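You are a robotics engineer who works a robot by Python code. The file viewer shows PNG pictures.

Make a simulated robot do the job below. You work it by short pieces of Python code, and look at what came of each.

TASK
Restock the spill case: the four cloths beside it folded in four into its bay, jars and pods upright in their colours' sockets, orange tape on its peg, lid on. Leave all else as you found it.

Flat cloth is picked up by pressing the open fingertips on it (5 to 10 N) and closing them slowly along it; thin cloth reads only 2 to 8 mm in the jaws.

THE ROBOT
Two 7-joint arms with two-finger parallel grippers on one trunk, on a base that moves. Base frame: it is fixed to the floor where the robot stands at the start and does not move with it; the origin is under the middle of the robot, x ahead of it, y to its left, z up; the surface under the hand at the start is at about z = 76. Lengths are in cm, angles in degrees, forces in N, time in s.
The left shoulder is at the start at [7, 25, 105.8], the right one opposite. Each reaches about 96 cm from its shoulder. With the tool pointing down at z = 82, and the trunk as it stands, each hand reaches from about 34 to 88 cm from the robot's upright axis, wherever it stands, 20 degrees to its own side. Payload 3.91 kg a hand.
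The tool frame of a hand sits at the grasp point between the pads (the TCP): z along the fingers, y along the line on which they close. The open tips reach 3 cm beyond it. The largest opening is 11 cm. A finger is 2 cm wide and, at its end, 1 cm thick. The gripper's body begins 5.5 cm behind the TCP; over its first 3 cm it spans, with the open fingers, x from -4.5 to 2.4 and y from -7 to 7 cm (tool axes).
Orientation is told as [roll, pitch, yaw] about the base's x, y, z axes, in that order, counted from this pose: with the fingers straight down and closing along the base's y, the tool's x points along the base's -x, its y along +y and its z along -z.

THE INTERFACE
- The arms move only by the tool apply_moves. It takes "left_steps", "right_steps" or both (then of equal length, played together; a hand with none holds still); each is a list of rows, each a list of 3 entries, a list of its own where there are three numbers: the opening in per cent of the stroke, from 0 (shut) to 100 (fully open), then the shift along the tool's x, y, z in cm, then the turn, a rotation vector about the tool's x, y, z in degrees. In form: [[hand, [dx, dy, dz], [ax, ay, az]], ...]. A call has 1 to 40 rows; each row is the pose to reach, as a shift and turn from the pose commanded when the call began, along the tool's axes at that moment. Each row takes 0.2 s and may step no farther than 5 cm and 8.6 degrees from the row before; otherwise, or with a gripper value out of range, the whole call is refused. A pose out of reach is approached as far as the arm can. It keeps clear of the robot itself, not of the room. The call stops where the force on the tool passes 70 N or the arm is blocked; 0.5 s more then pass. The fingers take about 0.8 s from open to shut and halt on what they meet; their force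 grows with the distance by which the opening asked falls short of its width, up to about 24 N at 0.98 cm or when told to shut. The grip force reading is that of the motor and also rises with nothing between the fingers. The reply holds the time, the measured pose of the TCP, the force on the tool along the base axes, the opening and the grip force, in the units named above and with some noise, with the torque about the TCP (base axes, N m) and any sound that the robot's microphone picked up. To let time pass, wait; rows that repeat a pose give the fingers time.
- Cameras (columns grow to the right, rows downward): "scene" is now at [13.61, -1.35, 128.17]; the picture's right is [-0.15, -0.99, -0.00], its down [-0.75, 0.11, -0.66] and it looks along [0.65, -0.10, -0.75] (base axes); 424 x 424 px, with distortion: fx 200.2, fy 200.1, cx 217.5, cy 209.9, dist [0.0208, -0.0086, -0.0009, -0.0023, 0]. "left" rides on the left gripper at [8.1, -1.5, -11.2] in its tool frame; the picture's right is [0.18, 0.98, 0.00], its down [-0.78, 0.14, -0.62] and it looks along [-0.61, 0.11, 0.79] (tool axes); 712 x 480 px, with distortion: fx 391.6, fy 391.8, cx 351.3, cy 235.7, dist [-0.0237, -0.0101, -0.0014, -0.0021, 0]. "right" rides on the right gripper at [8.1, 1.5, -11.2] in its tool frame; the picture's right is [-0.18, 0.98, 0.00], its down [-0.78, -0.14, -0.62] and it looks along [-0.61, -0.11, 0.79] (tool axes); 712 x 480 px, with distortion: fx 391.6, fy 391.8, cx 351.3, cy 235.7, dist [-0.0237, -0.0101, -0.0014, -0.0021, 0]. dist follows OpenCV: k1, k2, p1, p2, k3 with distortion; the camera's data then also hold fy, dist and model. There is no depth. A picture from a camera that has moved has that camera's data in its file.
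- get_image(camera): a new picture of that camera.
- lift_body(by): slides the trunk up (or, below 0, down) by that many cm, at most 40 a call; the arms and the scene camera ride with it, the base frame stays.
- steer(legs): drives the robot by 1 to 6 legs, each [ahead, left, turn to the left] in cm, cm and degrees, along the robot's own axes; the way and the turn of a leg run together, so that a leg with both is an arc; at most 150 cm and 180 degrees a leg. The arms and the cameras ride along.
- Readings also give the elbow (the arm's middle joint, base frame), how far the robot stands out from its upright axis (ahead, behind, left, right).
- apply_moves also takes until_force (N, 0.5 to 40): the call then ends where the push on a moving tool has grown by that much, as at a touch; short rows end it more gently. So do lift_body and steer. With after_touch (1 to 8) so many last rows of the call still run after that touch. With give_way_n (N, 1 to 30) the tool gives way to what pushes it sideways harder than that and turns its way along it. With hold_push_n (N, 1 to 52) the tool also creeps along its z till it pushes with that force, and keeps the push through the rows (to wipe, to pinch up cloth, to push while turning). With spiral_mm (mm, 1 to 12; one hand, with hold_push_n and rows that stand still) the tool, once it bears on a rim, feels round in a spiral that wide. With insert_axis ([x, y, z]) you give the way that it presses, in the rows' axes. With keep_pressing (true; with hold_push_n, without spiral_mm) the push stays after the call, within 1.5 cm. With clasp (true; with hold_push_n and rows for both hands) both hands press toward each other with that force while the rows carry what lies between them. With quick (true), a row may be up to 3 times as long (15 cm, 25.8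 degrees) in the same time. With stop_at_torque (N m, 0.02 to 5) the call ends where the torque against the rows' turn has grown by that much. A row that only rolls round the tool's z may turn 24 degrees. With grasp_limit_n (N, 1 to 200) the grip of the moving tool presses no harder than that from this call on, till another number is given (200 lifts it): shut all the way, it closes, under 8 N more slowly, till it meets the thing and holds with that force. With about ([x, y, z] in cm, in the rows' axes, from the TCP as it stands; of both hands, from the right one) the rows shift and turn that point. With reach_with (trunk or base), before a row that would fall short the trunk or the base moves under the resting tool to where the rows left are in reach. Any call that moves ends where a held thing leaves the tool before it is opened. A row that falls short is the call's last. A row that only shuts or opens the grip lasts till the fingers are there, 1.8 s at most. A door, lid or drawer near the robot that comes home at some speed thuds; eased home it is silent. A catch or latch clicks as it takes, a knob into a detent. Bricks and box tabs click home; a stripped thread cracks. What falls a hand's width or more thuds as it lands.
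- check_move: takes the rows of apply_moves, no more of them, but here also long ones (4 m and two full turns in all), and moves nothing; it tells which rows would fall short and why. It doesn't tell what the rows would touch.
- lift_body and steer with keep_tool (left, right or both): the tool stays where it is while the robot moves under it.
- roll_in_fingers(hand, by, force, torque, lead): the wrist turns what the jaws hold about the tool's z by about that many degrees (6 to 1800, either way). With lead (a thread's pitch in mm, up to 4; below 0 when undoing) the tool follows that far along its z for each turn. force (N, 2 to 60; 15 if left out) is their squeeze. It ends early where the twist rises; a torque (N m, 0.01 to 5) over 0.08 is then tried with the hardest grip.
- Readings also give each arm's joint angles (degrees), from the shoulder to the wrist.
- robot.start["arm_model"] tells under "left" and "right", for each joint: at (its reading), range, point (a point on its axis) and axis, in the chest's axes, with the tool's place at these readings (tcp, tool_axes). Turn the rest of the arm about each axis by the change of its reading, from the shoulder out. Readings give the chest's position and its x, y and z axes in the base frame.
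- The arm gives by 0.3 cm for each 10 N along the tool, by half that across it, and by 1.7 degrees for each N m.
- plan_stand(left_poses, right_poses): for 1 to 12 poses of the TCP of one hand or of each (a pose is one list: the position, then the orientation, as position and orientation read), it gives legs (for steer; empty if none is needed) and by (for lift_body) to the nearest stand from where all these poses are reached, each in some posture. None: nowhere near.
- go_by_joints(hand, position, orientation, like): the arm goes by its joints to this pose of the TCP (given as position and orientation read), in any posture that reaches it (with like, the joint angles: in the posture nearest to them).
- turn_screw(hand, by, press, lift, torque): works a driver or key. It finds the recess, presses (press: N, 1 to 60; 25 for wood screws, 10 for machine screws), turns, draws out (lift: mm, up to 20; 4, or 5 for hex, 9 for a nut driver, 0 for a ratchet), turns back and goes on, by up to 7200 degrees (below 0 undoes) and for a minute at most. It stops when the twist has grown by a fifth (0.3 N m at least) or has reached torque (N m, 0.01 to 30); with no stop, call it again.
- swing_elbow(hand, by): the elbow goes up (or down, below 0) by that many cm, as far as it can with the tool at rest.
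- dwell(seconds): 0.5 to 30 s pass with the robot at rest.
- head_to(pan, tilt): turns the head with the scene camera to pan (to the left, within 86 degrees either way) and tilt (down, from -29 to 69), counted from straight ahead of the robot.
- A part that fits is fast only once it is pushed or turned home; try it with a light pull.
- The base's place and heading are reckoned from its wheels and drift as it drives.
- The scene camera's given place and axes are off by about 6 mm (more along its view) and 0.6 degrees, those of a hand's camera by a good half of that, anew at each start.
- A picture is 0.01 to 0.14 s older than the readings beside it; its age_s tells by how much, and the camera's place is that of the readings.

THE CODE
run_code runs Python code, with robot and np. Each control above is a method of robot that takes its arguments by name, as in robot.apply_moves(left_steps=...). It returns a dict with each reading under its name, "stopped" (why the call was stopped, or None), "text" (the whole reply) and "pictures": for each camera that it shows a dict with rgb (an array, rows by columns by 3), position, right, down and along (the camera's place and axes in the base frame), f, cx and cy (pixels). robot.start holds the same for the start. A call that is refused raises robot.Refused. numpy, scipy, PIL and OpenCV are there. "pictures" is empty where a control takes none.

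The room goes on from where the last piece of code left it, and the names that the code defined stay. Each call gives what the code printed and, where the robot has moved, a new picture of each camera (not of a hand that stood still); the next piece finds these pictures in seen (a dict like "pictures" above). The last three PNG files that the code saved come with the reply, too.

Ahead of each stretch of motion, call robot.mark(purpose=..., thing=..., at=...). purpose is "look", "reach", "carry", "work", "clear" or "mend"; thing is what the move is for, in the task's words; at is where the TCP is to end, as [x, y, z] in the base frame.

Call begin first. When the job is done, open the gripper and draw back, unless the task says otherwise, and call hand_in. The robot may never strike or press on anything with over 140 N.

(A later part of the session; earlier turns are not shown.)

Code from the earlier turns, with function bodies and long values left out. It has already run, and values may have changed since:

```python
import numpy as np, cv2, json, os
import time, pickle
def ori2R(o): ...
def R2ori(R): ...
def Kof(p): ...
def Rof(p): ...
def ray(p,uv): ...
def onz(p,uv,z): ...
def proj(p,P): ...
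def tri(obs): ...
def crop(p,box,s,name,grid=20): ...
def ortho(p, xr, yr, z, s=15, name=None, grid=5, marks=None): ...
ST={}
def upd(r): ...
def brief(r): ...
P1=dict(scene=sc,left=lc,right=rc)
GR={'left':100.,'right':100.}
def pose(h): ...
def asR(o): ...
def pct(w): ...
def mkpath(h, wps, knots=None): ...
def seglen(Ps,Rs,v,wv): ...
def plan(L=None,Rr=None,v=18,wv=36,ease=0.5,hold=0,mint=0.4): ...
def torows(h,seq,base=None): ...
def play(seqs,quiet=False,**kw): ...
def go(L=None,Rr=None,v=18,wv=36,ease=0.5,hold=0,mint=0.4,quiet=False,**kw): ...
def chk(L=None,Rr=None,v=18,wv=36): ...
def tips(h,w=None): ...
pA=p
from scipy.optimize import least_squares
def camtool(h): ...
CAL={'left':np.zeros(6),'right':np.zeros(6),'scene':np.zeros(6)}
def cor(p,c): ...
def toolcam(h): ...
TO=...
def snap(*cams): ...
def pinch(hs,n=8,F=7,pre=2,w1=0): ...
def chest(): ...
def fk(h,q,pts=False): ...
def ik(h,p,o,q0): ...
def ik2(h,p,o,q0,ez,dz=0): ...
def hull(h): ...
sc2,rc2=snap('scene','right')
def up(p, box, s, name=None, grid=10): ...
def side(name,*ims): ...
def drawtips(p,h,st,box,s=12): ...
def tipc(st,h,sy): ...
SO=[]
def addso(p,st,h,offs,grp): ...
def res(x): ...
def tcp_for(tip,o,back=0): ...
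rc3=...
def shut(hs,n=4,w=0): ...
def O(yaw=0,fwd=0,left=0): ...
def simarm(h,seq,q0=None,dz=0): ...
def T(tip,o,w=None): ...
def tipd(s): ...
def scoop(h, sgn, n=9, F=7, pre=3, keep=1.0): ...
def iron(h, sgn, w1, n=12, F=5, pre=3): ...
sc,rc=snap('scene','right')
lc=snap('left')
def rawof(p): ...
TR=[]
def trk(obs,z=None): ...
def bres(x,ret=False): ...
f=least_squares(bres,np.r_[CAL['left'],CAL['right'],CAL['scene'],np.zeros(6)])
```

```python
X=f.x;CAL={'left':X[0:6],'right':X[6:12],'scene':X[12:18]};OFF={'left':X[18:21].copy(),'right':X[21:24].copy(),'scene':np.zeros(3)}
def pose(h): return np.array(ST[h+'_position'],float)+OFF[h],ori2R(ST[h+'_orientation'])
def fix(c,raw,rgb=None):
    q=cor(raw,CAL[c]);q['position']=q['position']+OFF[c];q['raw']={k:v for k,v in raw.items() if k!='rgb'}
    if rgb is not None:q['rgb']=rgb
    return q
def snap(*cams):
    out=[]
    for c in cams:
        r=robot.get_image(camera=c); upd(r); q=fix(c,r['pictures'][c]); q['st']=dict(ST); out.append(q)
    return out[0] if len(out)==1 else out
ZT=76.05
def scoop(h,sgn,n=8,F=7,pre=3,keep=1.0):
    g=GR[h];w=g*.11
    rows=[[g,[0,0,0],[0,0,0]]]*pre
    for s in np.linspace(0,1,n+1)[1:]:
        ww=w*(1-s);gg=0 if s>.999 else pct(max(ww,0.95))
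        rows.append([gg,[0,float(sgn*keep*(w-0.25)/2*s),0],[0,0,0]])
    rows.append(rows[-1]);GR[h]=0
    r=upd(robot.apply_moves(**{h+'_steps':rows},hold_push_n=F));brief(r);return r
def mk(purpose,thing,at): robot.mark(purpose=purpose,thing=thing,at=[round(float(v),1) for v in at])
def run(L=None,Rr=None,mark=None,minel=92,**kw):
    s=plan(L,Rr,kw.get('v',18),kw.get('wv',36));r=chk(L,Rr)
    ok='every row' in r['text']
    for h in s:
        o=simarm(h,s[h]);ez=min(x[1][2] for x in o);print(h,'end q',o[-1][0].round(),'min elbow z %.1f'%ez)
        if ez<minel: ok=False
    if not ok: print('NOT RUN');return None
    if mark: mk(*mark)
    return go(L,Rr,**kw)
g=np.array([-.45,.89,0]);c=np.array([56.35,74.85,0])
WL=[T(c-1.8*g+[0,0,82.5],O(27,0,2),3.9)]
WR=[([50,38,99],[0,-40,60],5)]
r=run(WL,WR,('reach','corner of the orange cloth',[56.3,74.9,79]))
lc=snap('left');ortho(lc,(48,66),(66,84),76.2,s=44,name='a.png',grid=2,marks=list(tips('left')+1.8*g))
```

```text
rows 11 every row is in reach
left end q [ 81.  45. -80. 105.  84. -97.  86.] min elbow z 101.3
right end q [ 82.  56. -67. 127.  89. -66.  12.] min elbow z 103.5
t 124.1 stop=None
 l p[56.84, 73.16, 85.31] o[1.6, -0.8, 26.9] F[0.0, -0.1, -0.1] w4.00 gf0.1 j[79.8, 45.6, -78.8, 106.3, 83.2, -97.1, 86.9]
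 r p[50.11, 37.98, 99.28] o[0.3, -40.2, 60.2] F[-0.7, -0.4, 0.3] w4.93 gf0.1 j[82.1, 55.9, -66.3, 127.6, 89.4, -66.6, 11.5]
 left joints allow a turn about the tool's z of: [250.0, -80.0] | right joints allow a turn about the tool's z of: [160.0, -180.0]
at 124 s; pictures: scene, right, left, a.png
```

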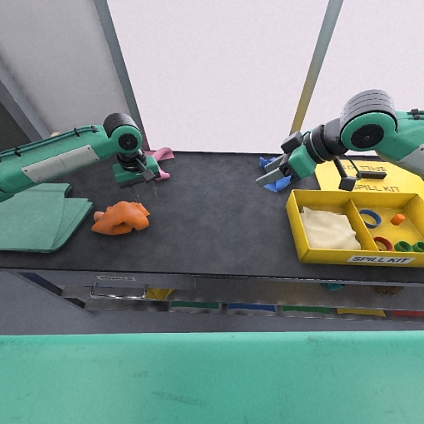

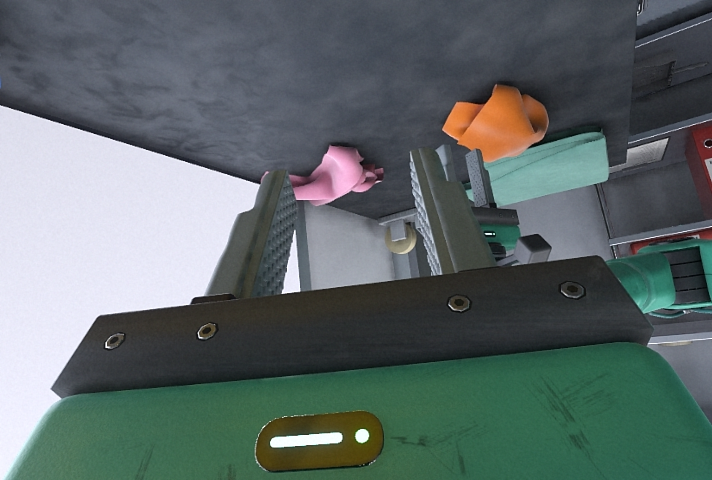

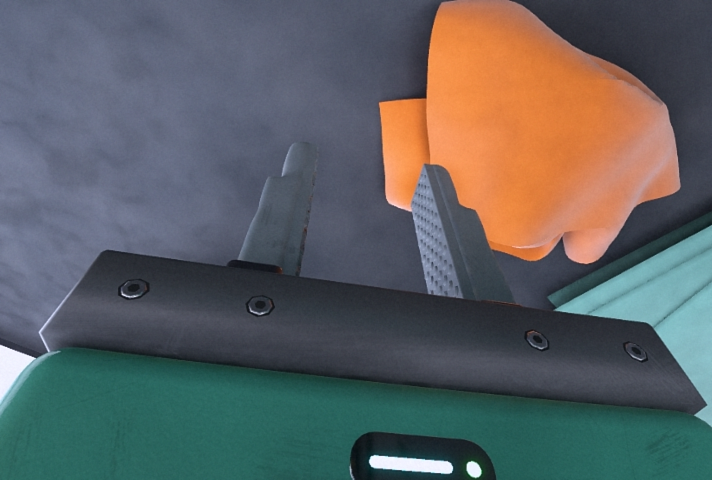

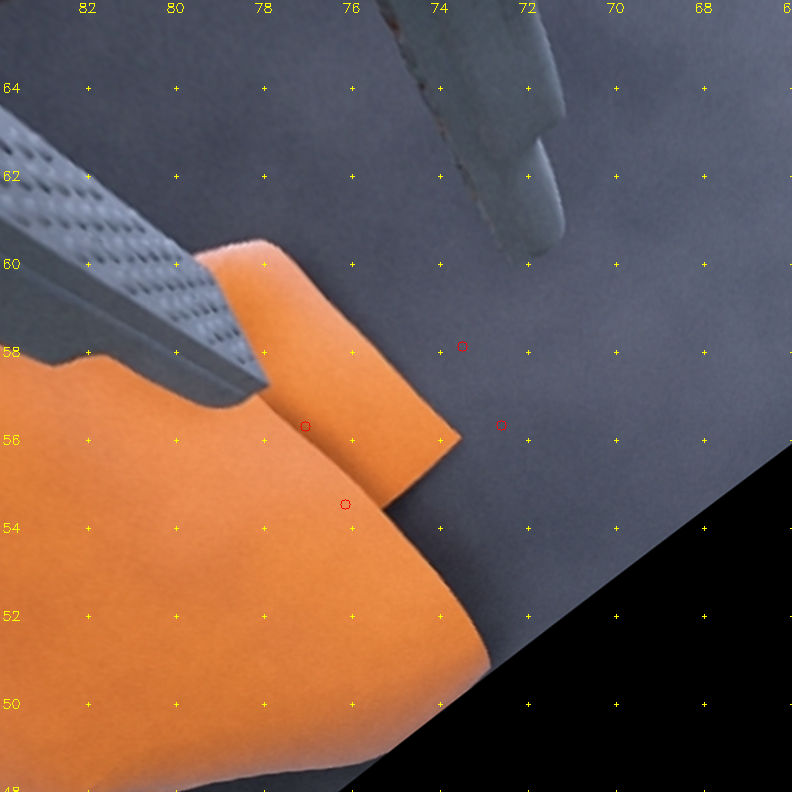

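```python
o=O(27,0,2);c=np.array([56.3,74.75,0])
r=go([T(c-1.6*g+[0,0,78.3],o),T(c-0.9*g+[0,0,77.0],o),T(c+[0,0,76.7],o)],v=6)
lc=snap('left');crop(lc,(260,60,540,280),4,'a.png')
```

```text
t 126.3 stop=None
 l p[56.05, 74.66, 79.5] o[1.6, -0.7, 26.8] F[0.1, -0.1, -0.2] w4.00 gf0.0 j[75.4, 47.9, -81.8, 107.0, 78.9, -91.7, 85.6]
 r p[50.11, 37.97, 99.24] o[0.4, -40.2, 60.1] F[-0.5, -0.4, 0.3] w4.93 gf0.1 j[82.2, 55.9, -66.3, 127.5, 89.5, -66.7, 11.5]
 left joints allow a turn about the tool's z of: [260.0, -90.0]
at 126 s; pictures: scene, left, a.png
```

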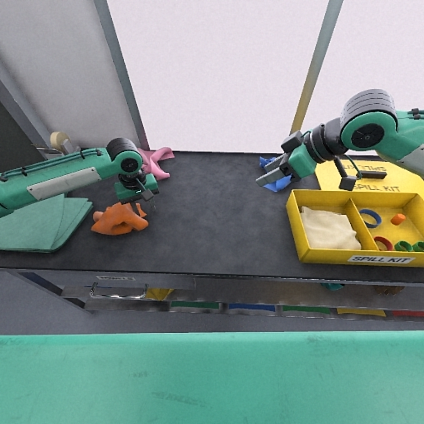

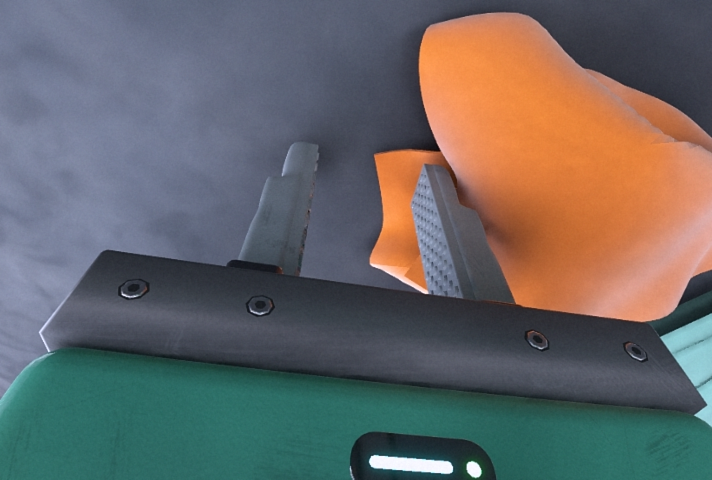

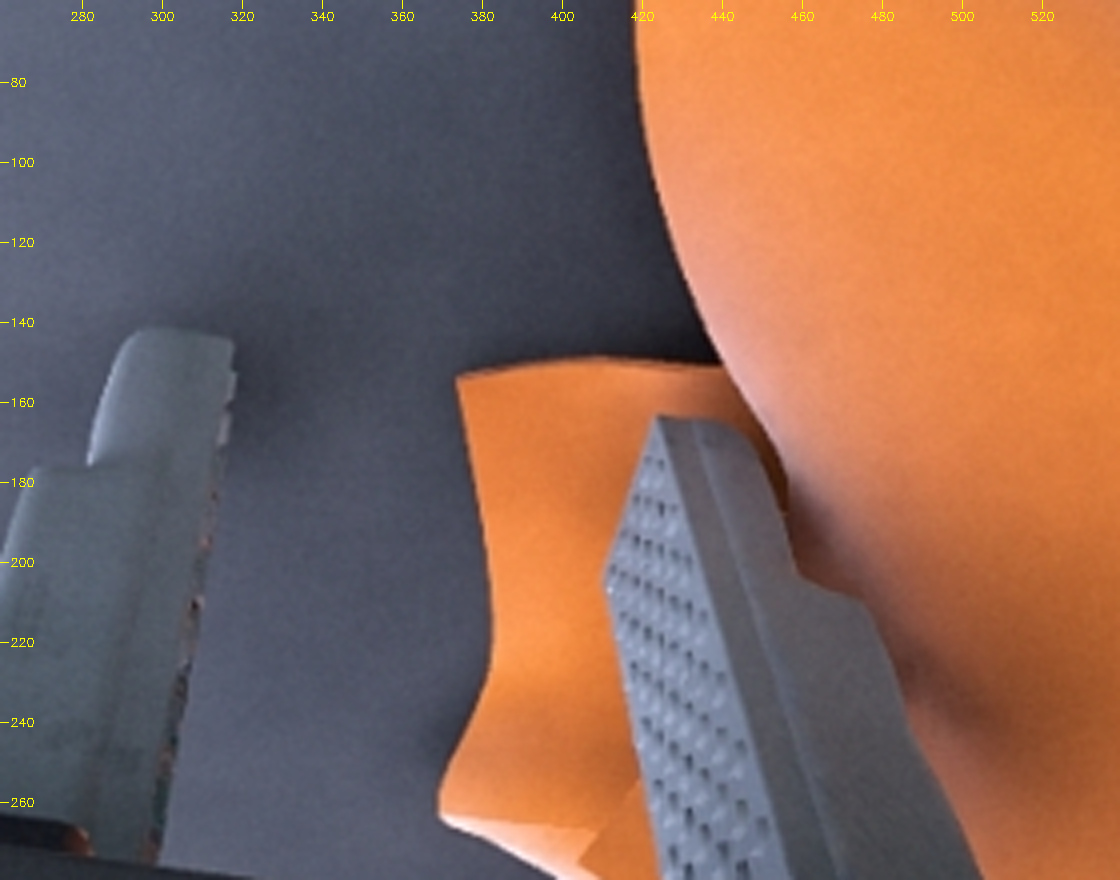

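```python
mk('work','pinch the corner of the orange cloth',[55.4,76.4,79])
r=scoop('left',+1,keep=0.8)
lc=snap('left');crop(lc,(260,60,540,280),4,'a.png')
```

```text
t 129.0 stop=None
 l p[55.42, 75.88, 78.9] o[1.4, -1.2, 26.9] F[1.3, -3.6, 6.9] w0.16 gf21.1 j[74.4, 49.9, -81.8, 108.3, 77.9, -90.7, 85.0]
 r p[50.04, 37.93, 99.31] o[0.4, -40.3, 60.1] F[-0.6, -0.3, 0.4] w4.93 gf0.1 j[82.2, 55.8, -66.3, 127.5, 89.6, -66.7, 11.5]
 left joints allow a turn about the tool's z of: [250.0, -90.0]
at 129 s; pictures: scene, left, a.png
```

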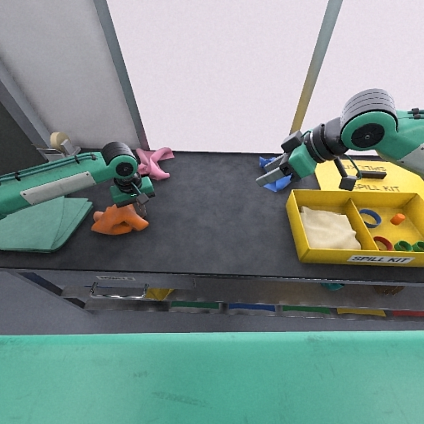

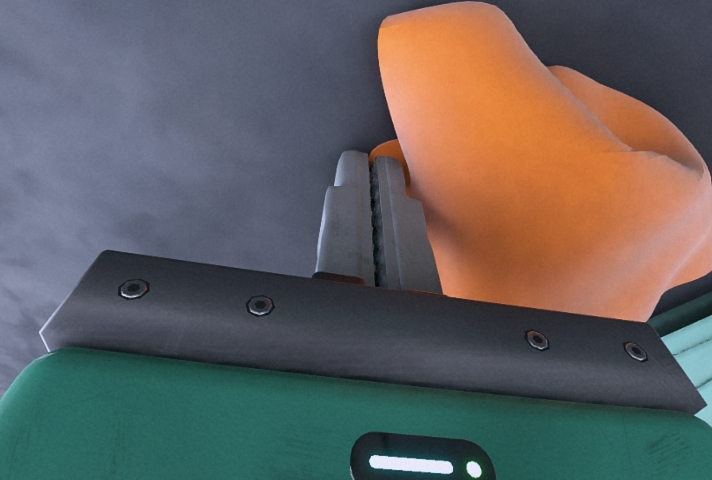

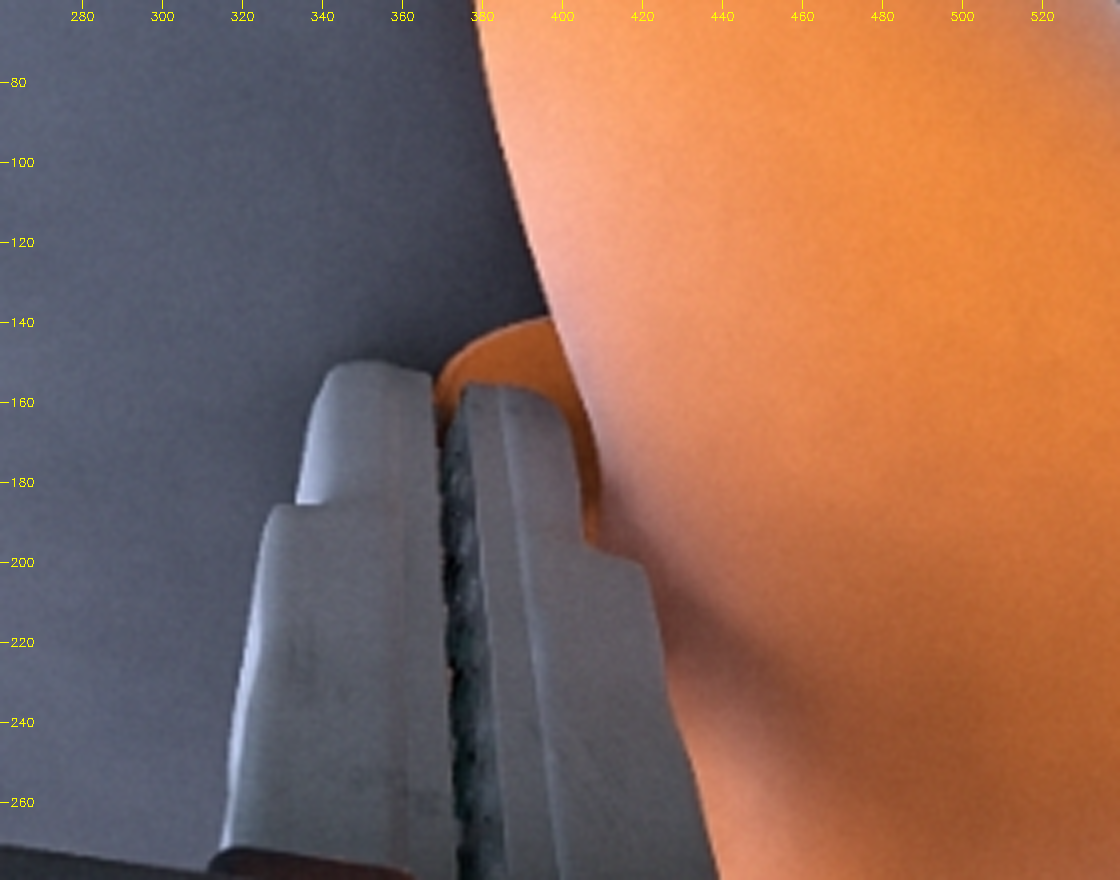

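```python
mk('carry','the orange cloth, lifted by a corner',[58,58,118])
r=go([T([56,74.5,78.5],O(25,0,0)),T([57.5,70,85],O(10,3,0))],v=10)
lc=snap('left');crop(lc,(260,60,540,280),4,'a.png')
```

```text
t 131.2 stop=None
 l p[57.01, 70.11, 87.44] o[-0.4, -2.5, 10.3] F[0.1, 0.1, -0.5] w0.16 gf20.4 j[81.3, 42.8, -77.5, 107.2, 83.3, -96.9, 73.8]
 r p[50.08, 37.97, 99.29] o[0.4, -40.2, 60.1] F[-0.6, -0.3, 0.1] w4.93 gf0.1 j[82.2, 55.9, -66.3, 127.5, 89.6, -66.7, 11.6]
 left joints allow a turn about the tool's z of: [240.0, -100.0]
at 131 s; pictures: scene, left, a.png
```

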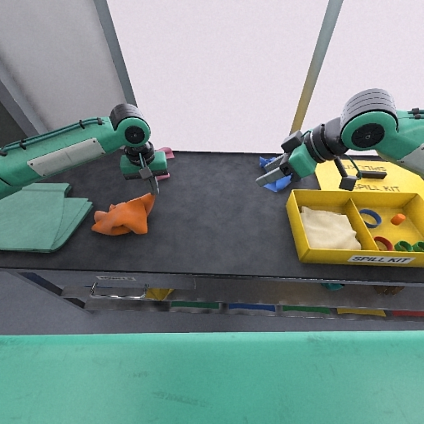

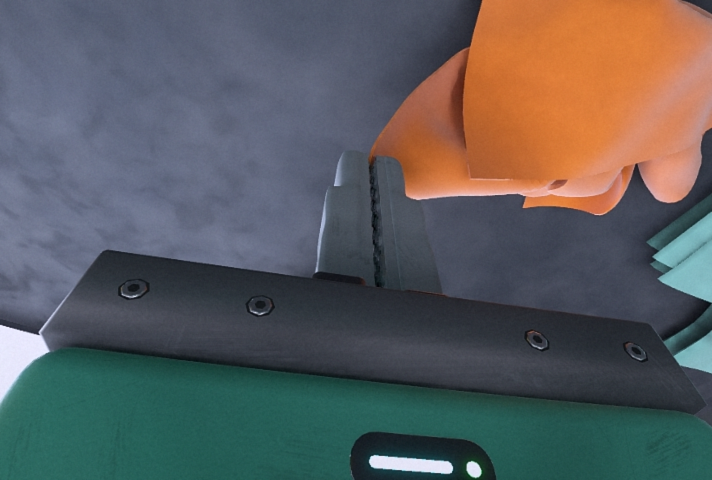

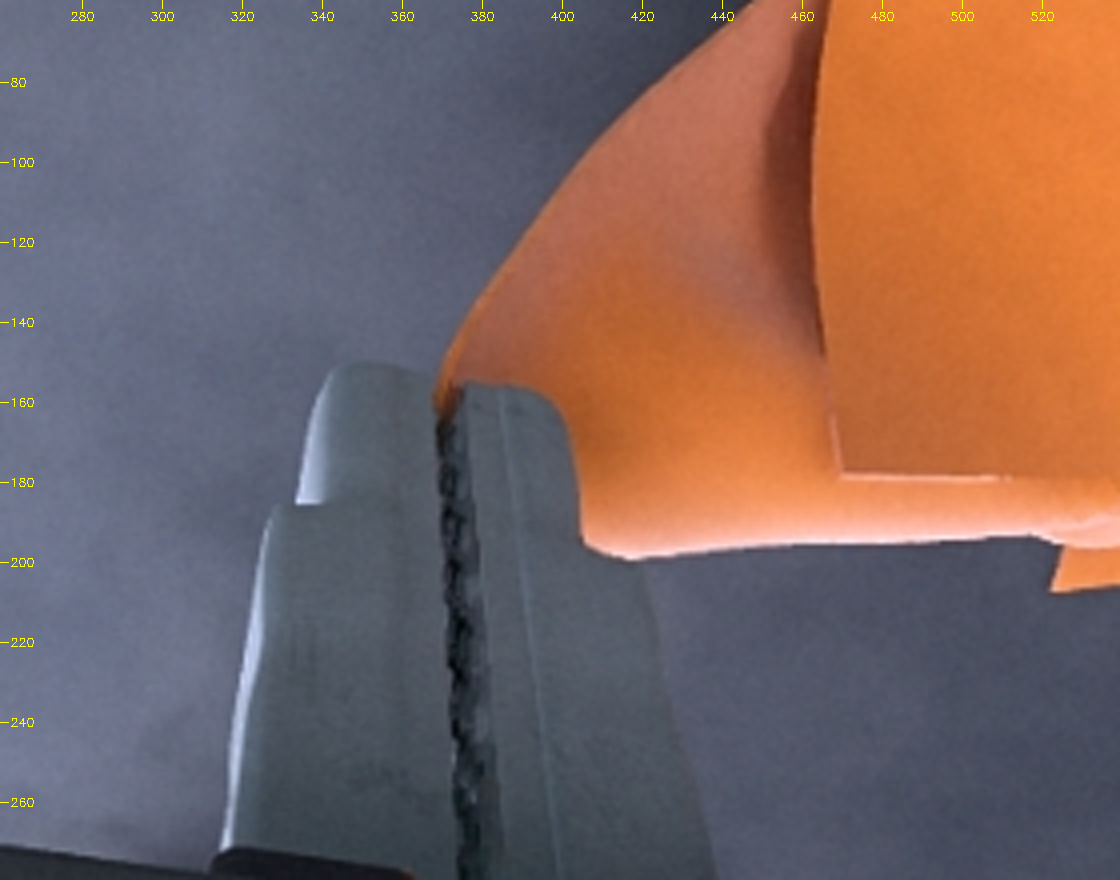

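```python
WL=[T([59,65,97],O(-25,15)),T([60,60,110],O(-65,33)),T([60,58,119.5],O(-90,45))]
r=run(WL,None,None,v=16,ease=0.7,hold=3)
sc,rc=snap('scene','right')
side('a.png',crop(sc,(140,40,250,220),5,None,10),up(rc,(240,80,490,300),4,None,20))
```

```text
rows 18 every row is in reach
left end q [ 115.   26.  -74.  103.   74. -101.  -17.] min elbow z 101.8
t 135.7 stop=None
 l p[57.58, 57.93, 121.38] o[44.9, 0.1, -89.9] F[0.3, -0.6, -0.6] w0.13 gf21.1 j[115.4, 26.5, -73.8, 104.6, 74.4, -101.3, -15.6]
 r p[50.08, 37.93, 99.28] o[0.4, -40.2, 60.1] F[-0.8, -0.2, 0.4] w4.93 gf0.1 j[82.3, 55.9, -66.3, 127.5, 89.6, -66.7, 11.5]
 left joints allow a turn about the tool's z of: [150.0, -190.0]
at 136 s; pictures: scene, left, a.png
```

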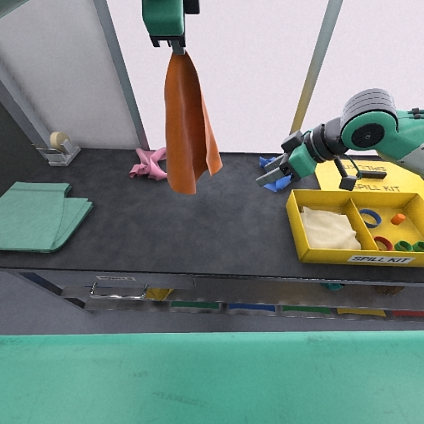

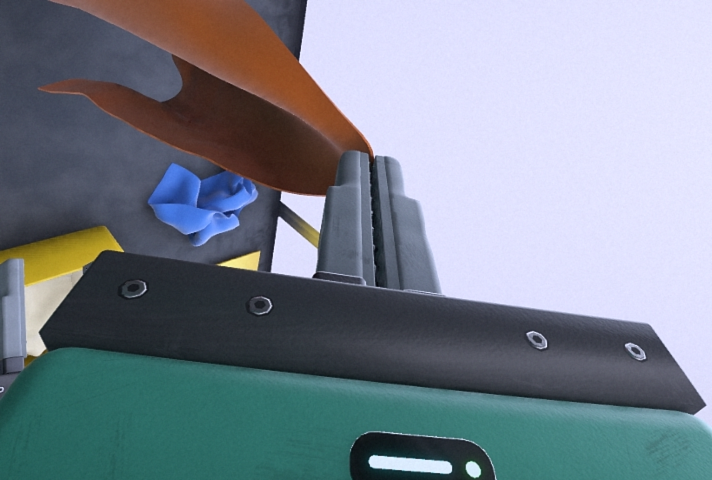

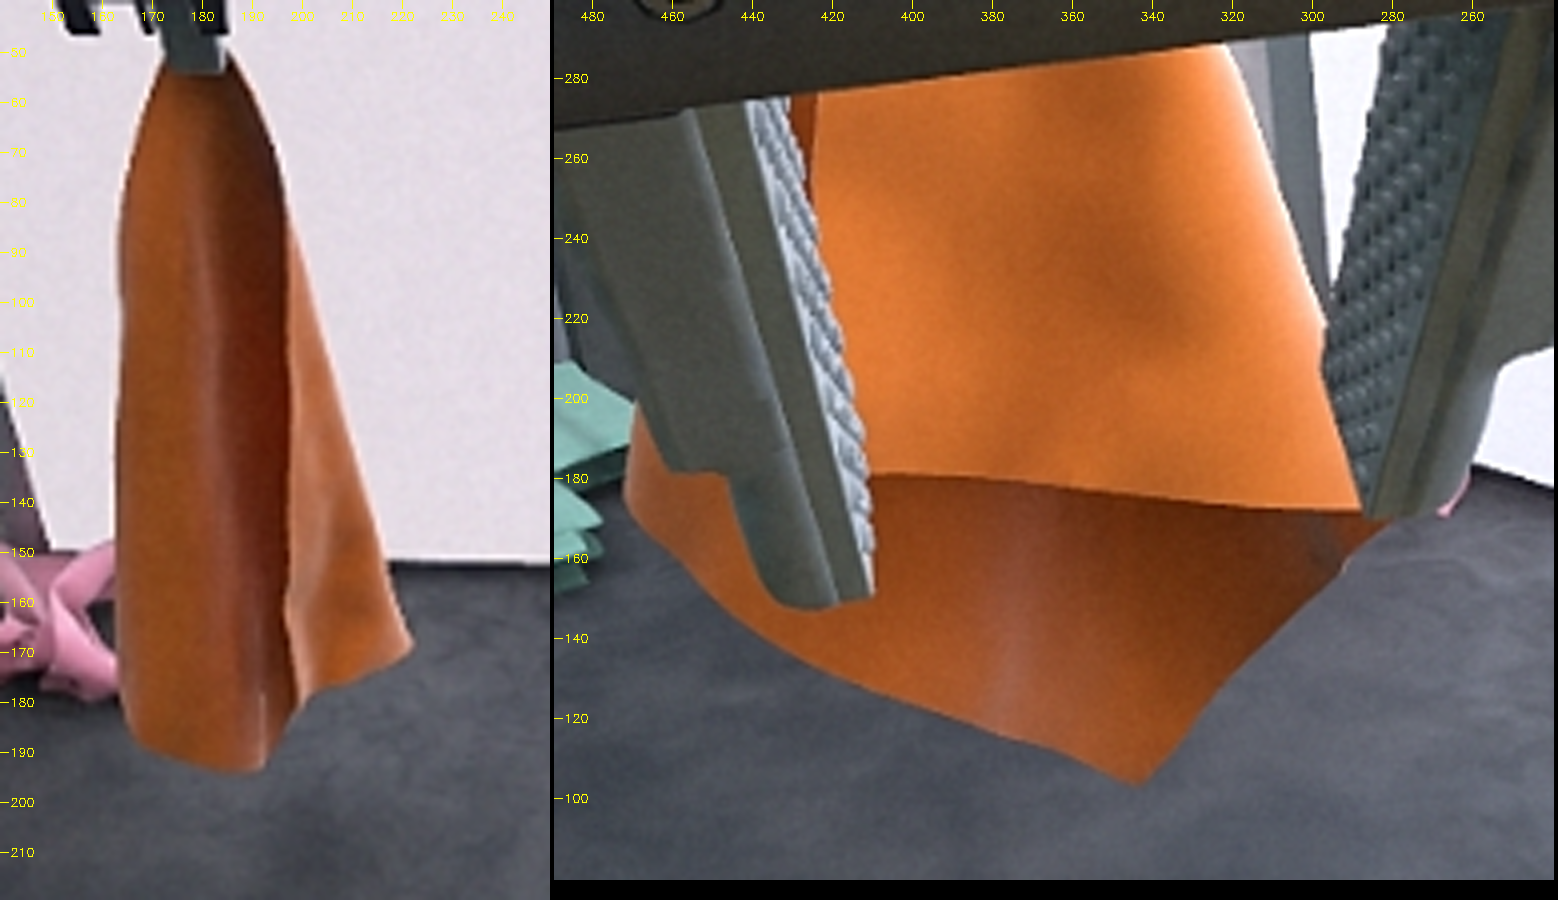

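```python
sc,lc,rc=snap('scene','left','right');print(ST['t'],ST['left_grip_width'])
side('a.png',crop(sc,(150,100,240,210),8,None,10),up(rc,(240,80,490,300),3.4,None,20))
crop(lc,(0,0,400,220),3,'b.png')
```

```text
135.7 0.13
at 139 s; pictures: a.png, b.png
```

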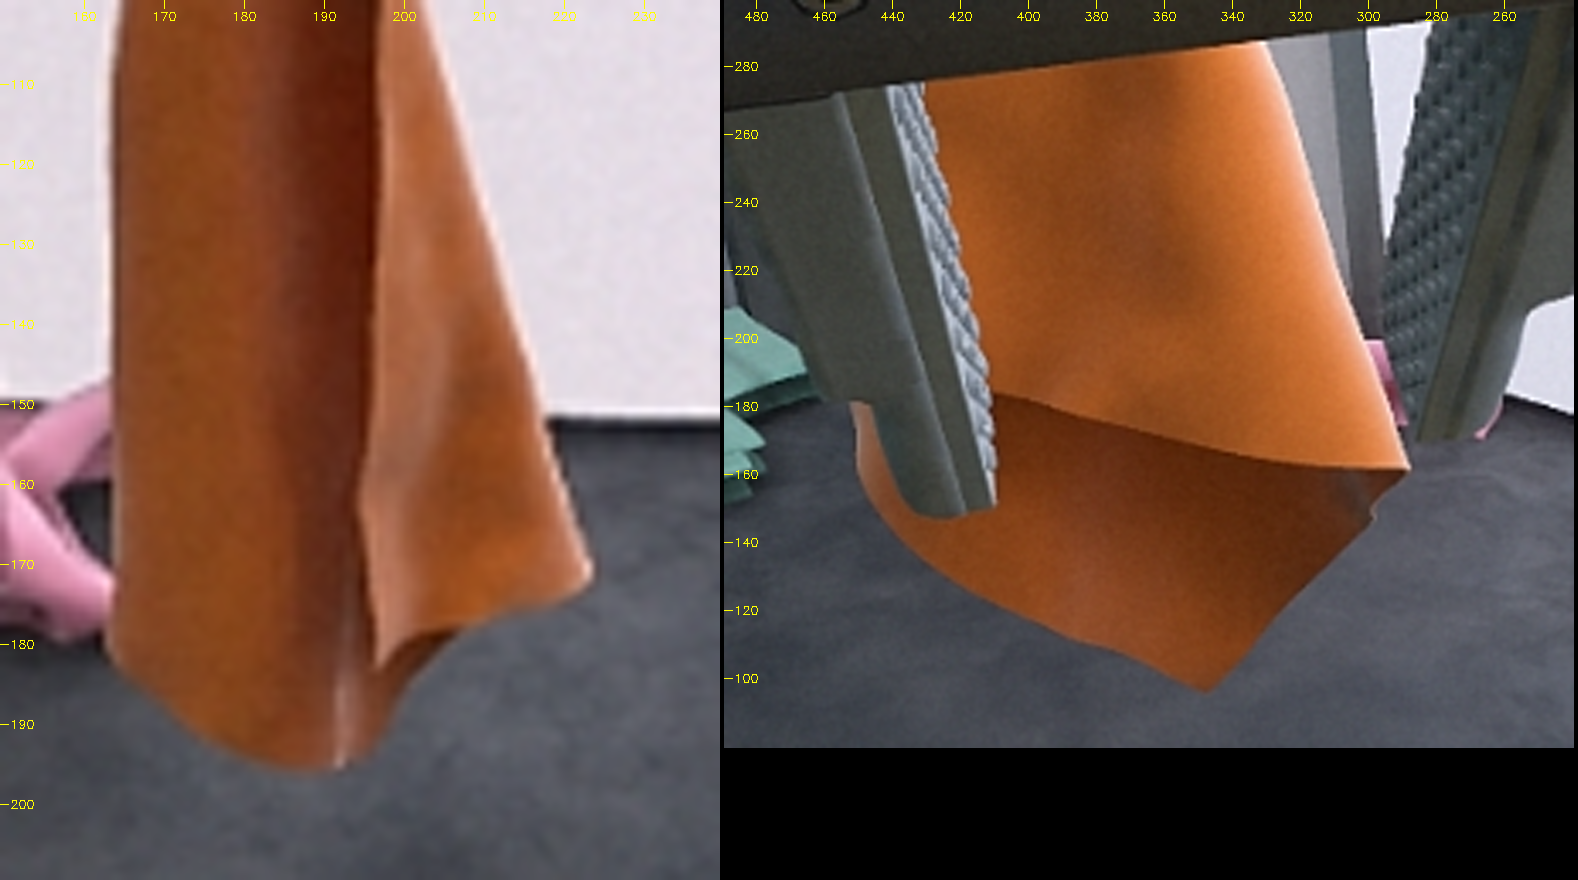

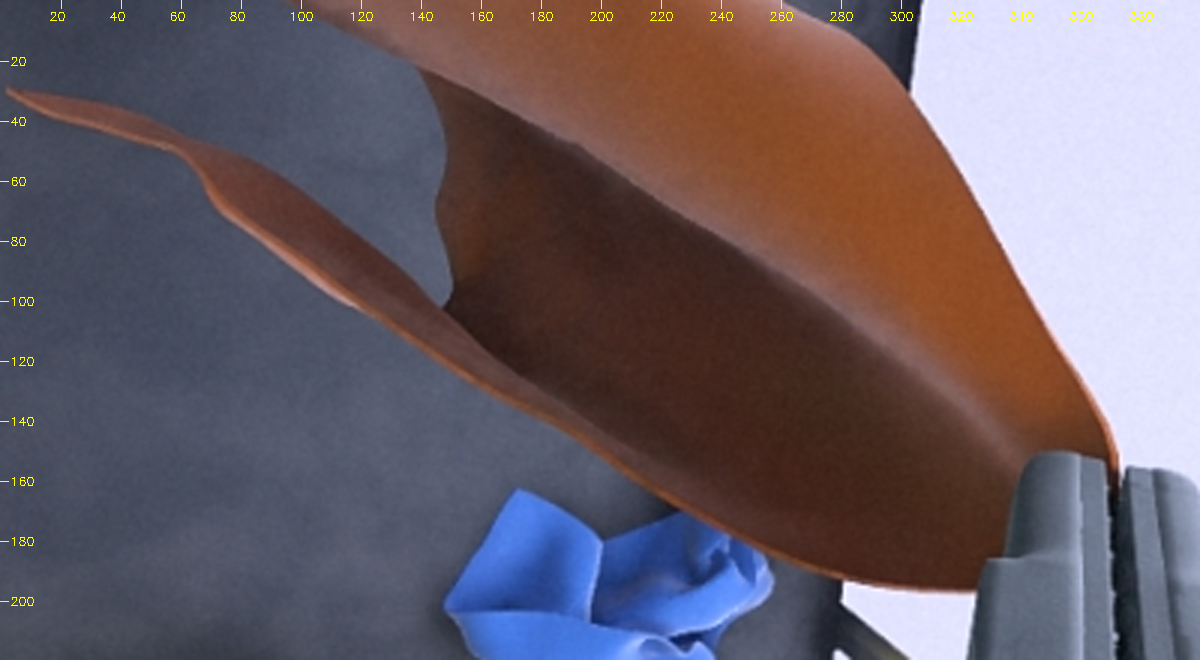

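```python
def maskdiff(a,b): 
    return int((np.abs(cv2.GaussianBlur(a['rgb'],(5,5),0).astype(int)-cv2.GaussianBlur(b['rgb'],(5,5),0).astype(int)).max(2)>40).sum())
a=snap('right')
for i in range(3):
    time.sleep(0.3);b=snap('right');print(maskdiff(a,b));a=b
r=robot.get_image(camera='scene');print(r.keys(),r['text'][:100])
sc,lc,rc=snap('scene','left','right')
side('a.png',crop(sc,(150,100,240,210),8,None,10),up(rc,(240,80,490,300),3.4,None,20))
crop(lc,(0,0,400,220),3,'b.png')
```

```text
927
1367
244
dict_keys(['stopped', 'text', 'taken', 'pictures']) taken
at 144 s; pictures: a.png, b.png
```

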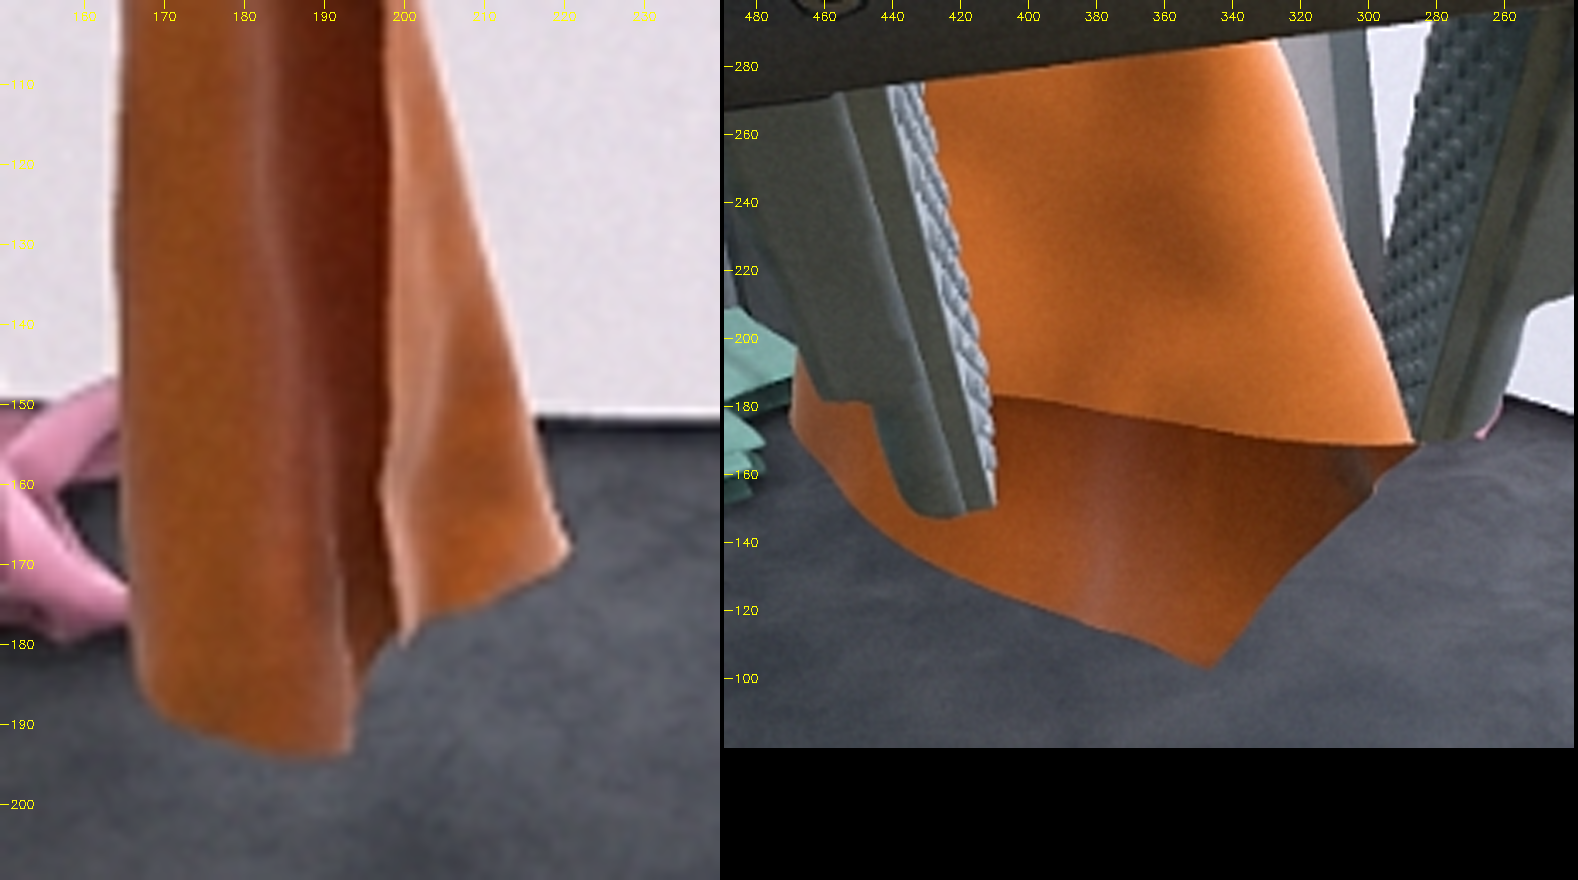

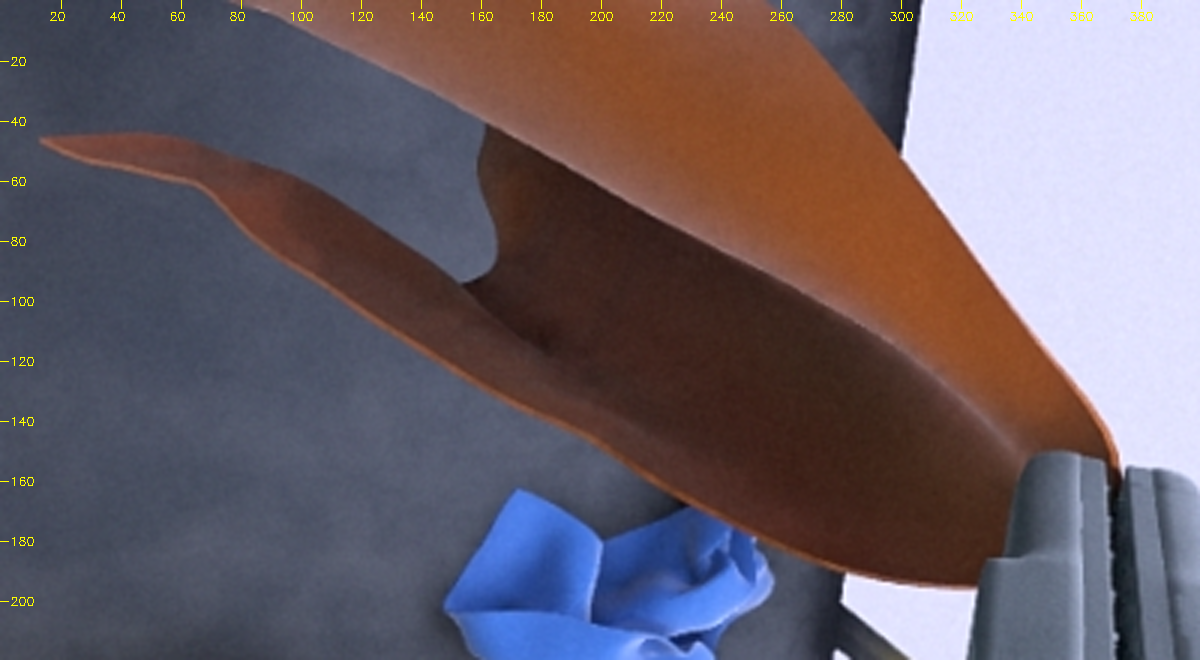

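```python
A=tips('left').mean(0);print(A)
B,e=tri([(sc,(200,180.3)),(lc,(13,47))]);print(B,e,np.linalg.norm(B-A),proj(rc,B))
F,e=tri([(sc,(221,168)),(rc,(287,169))]);print(F,e,np.linalg.norm(F-A))
E,e=tri([(sc,(196.7,161)),(lc,(66,61))]);print(E,e)
C,e=tri([(sc,(193,193.5)),(rc,(346,103))]);print(C,e,np.linalg.norm(C-A))
M,e=tri([(sc,(210,175)),(rc,(350,173.5))]);print(M,e)
```

```text
[ 59.99  57.91 119.43]
[53.21 55.55 92.95] [0.24767638580424015, 0.24767638580424842] 27.43365999852713 [441.58 188.51]
[63.86 49.37 89.05] [0.22223404604123567, 0.22223404604124156] 31.791229215664252
[55.13 56.04 97.77] [0.1250421176614558, 0.12504211766146345]
[63.46 59.16 78.56] [0.47620146818424625, 0.47620146818426057] 41.0374683914833
[59.74 52.78 89.87] [0.3440141567979806, 0.3440141567979777]
at 144 s; pictures: none, as the robot has not moved
```

```python
oB=[0,-60,8];tipB=np.array([56.0,55.0,92.7])
pre=tcp_for(tipB,oB,6.0)
WR=[([47.5,46,99],[0,-52,33],5),(pre,oB,5)]
r=run(None,WR,('reach','second corner of the orange cloth',tcp_for(tipB,oB)))
if r:
    sc,lc,rc=snap('scene','left','right')
    side('a.png',crop(sc,(155,110,255,220),7,None,10),up(rc,(220,40,480,280),3,None,20))
    crop(lc,(0,0,200,120),4,'b.png')
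```

```text
rows 11 every row is in reach
right end q [  83.   15.  -83.  131.   28. -109.   91.] min elbow z 101.4
t 146.4 stop=None
 l p[57.59, 58.05, 121.35] o[44.9, 0.0, -89.9] F[0.5, -0.4, -0.6] w0.13 gf20.6 j[115.7, 26.4, -73.7, 104.3, 74.6, -101.5, -15.8]
 r p[48.49, 54.03, 97.38] o[-0.7, -60.3, 8.5] F[-0.4, -0.1, 0.2] w4.93 gf0.1 j[84.2, 15.0, -82.7, 131.4, 28.0, -109.6, 91.3]
 right joints allow a turn about the tool's z of: [100.0, -290.0]
at 147 s; pictures: scene, right, a.png, b.png
```

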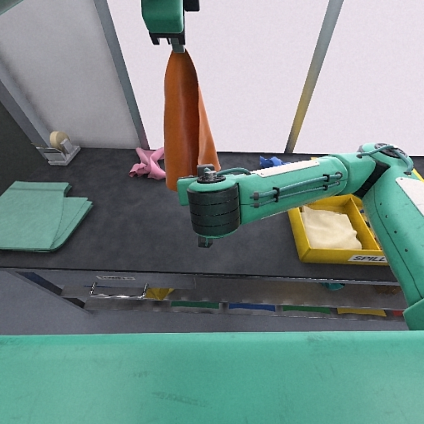

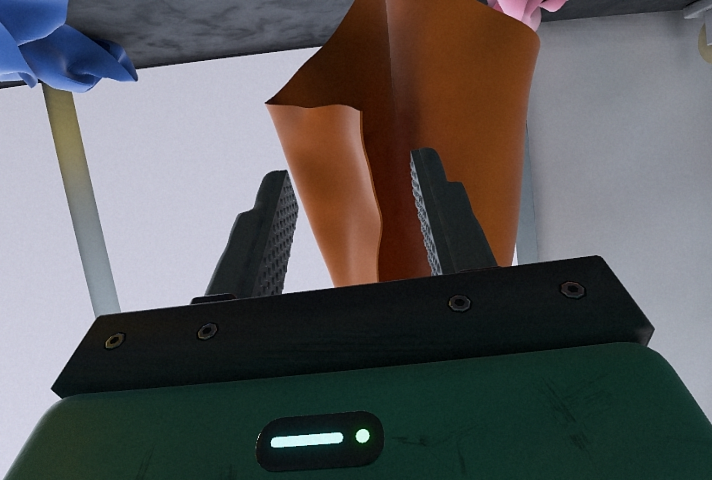

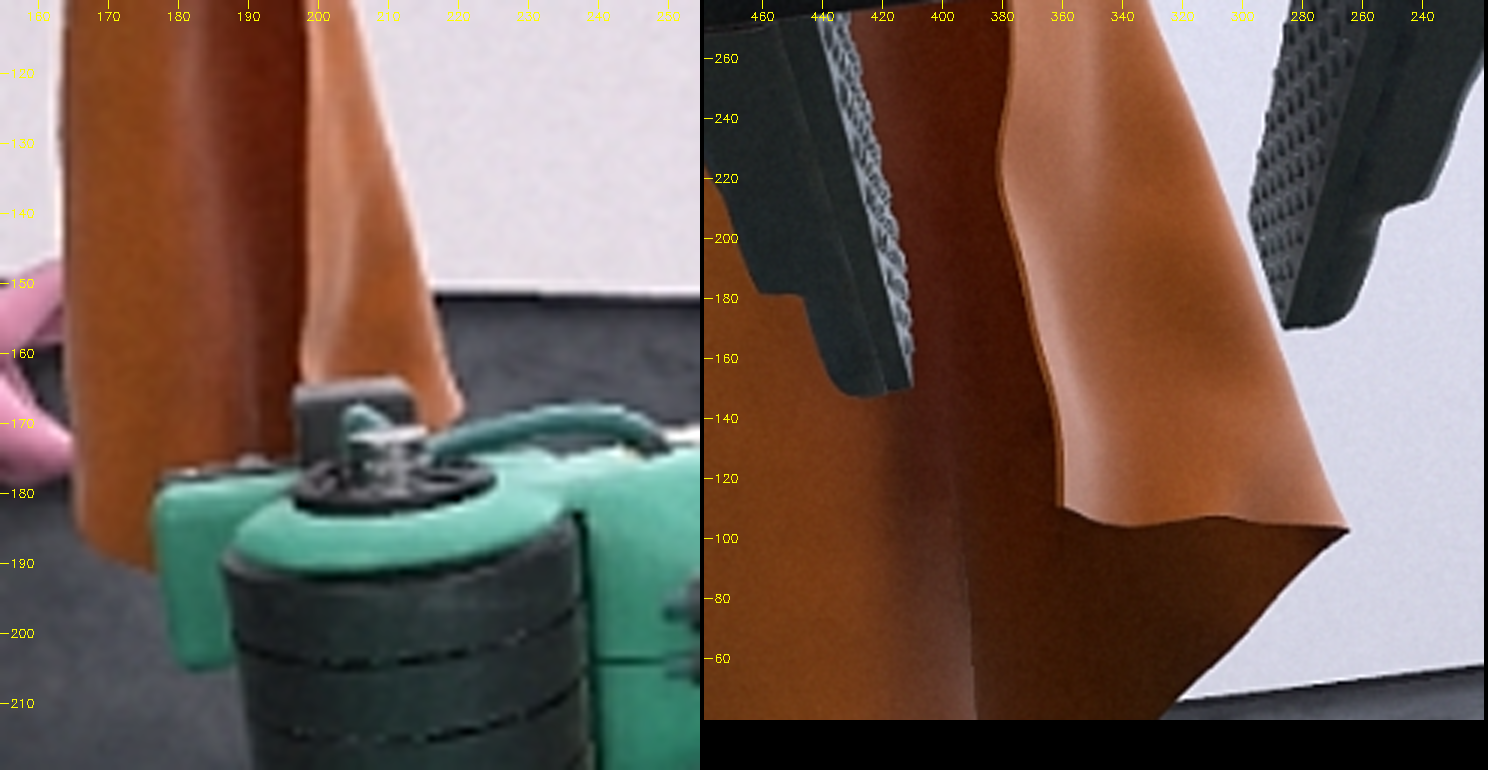

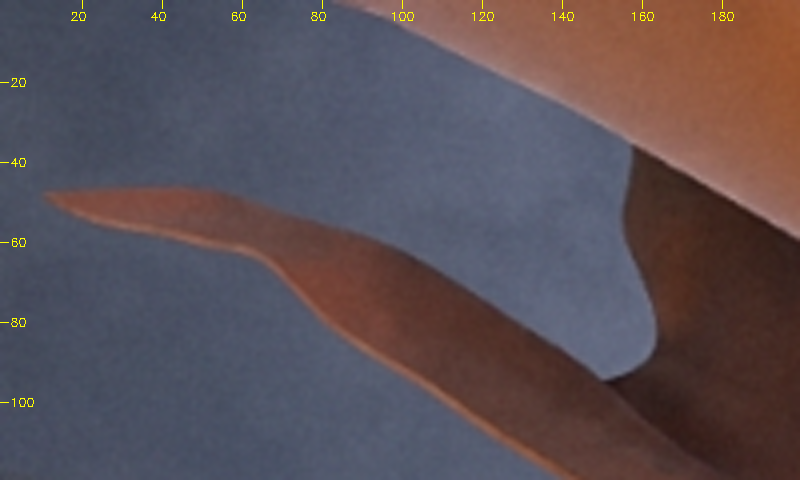

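```python
B,e=tri([(rc,(360,111)),(lc,(10,48))]);print(B,e)
R=asR(oB)
tipB=B+R[:,2]*2.4-R[:,0]*0.9-R[:,1]*0.2;print(tipB)
r=go(None,[(tcp_for(tipB,oB),oB,4.2)],v=8,quiet=True)
pb=snap('right')
r=shut(['right'],n=3)
rc=snap('right')
side('a.png',up(pb,(240,60,480,280),3,None,20),up(rc,(240,60,480,280),3,None,20))
print(np.linalg.norm(tips('left').mean(0)-tips('right').mean(0)))
```

```text
[53.03 55.51 92.47] [0.1777308194022027, 0.17773081940220364]
[55.56 55.67 92.05]
t 149.5 stop=None
 l p[57.6, 58.03, 121.35] o[44.9, 0.0, -89.9] F[0.5, -0.6, -0.7] w0.13 gf20.6 j[115.5, 26.5, -73.8, 104.6, 74.5, -101.4, -15.6]
 r p[53.14, 55.33, 93.79] o[0.3, -59.6, 7.6] F[-0.2, 0.1, 0.2] w0.19 gf24.3 j[81.4, 16.0, -86.1, 124.0, 23.6, -100.7, 89.6]
 right joints allow a turn about the tool's z of: [140.0, -250.0]
27.831332104202886
at 150 s; pictures: scene, right, a.png
```

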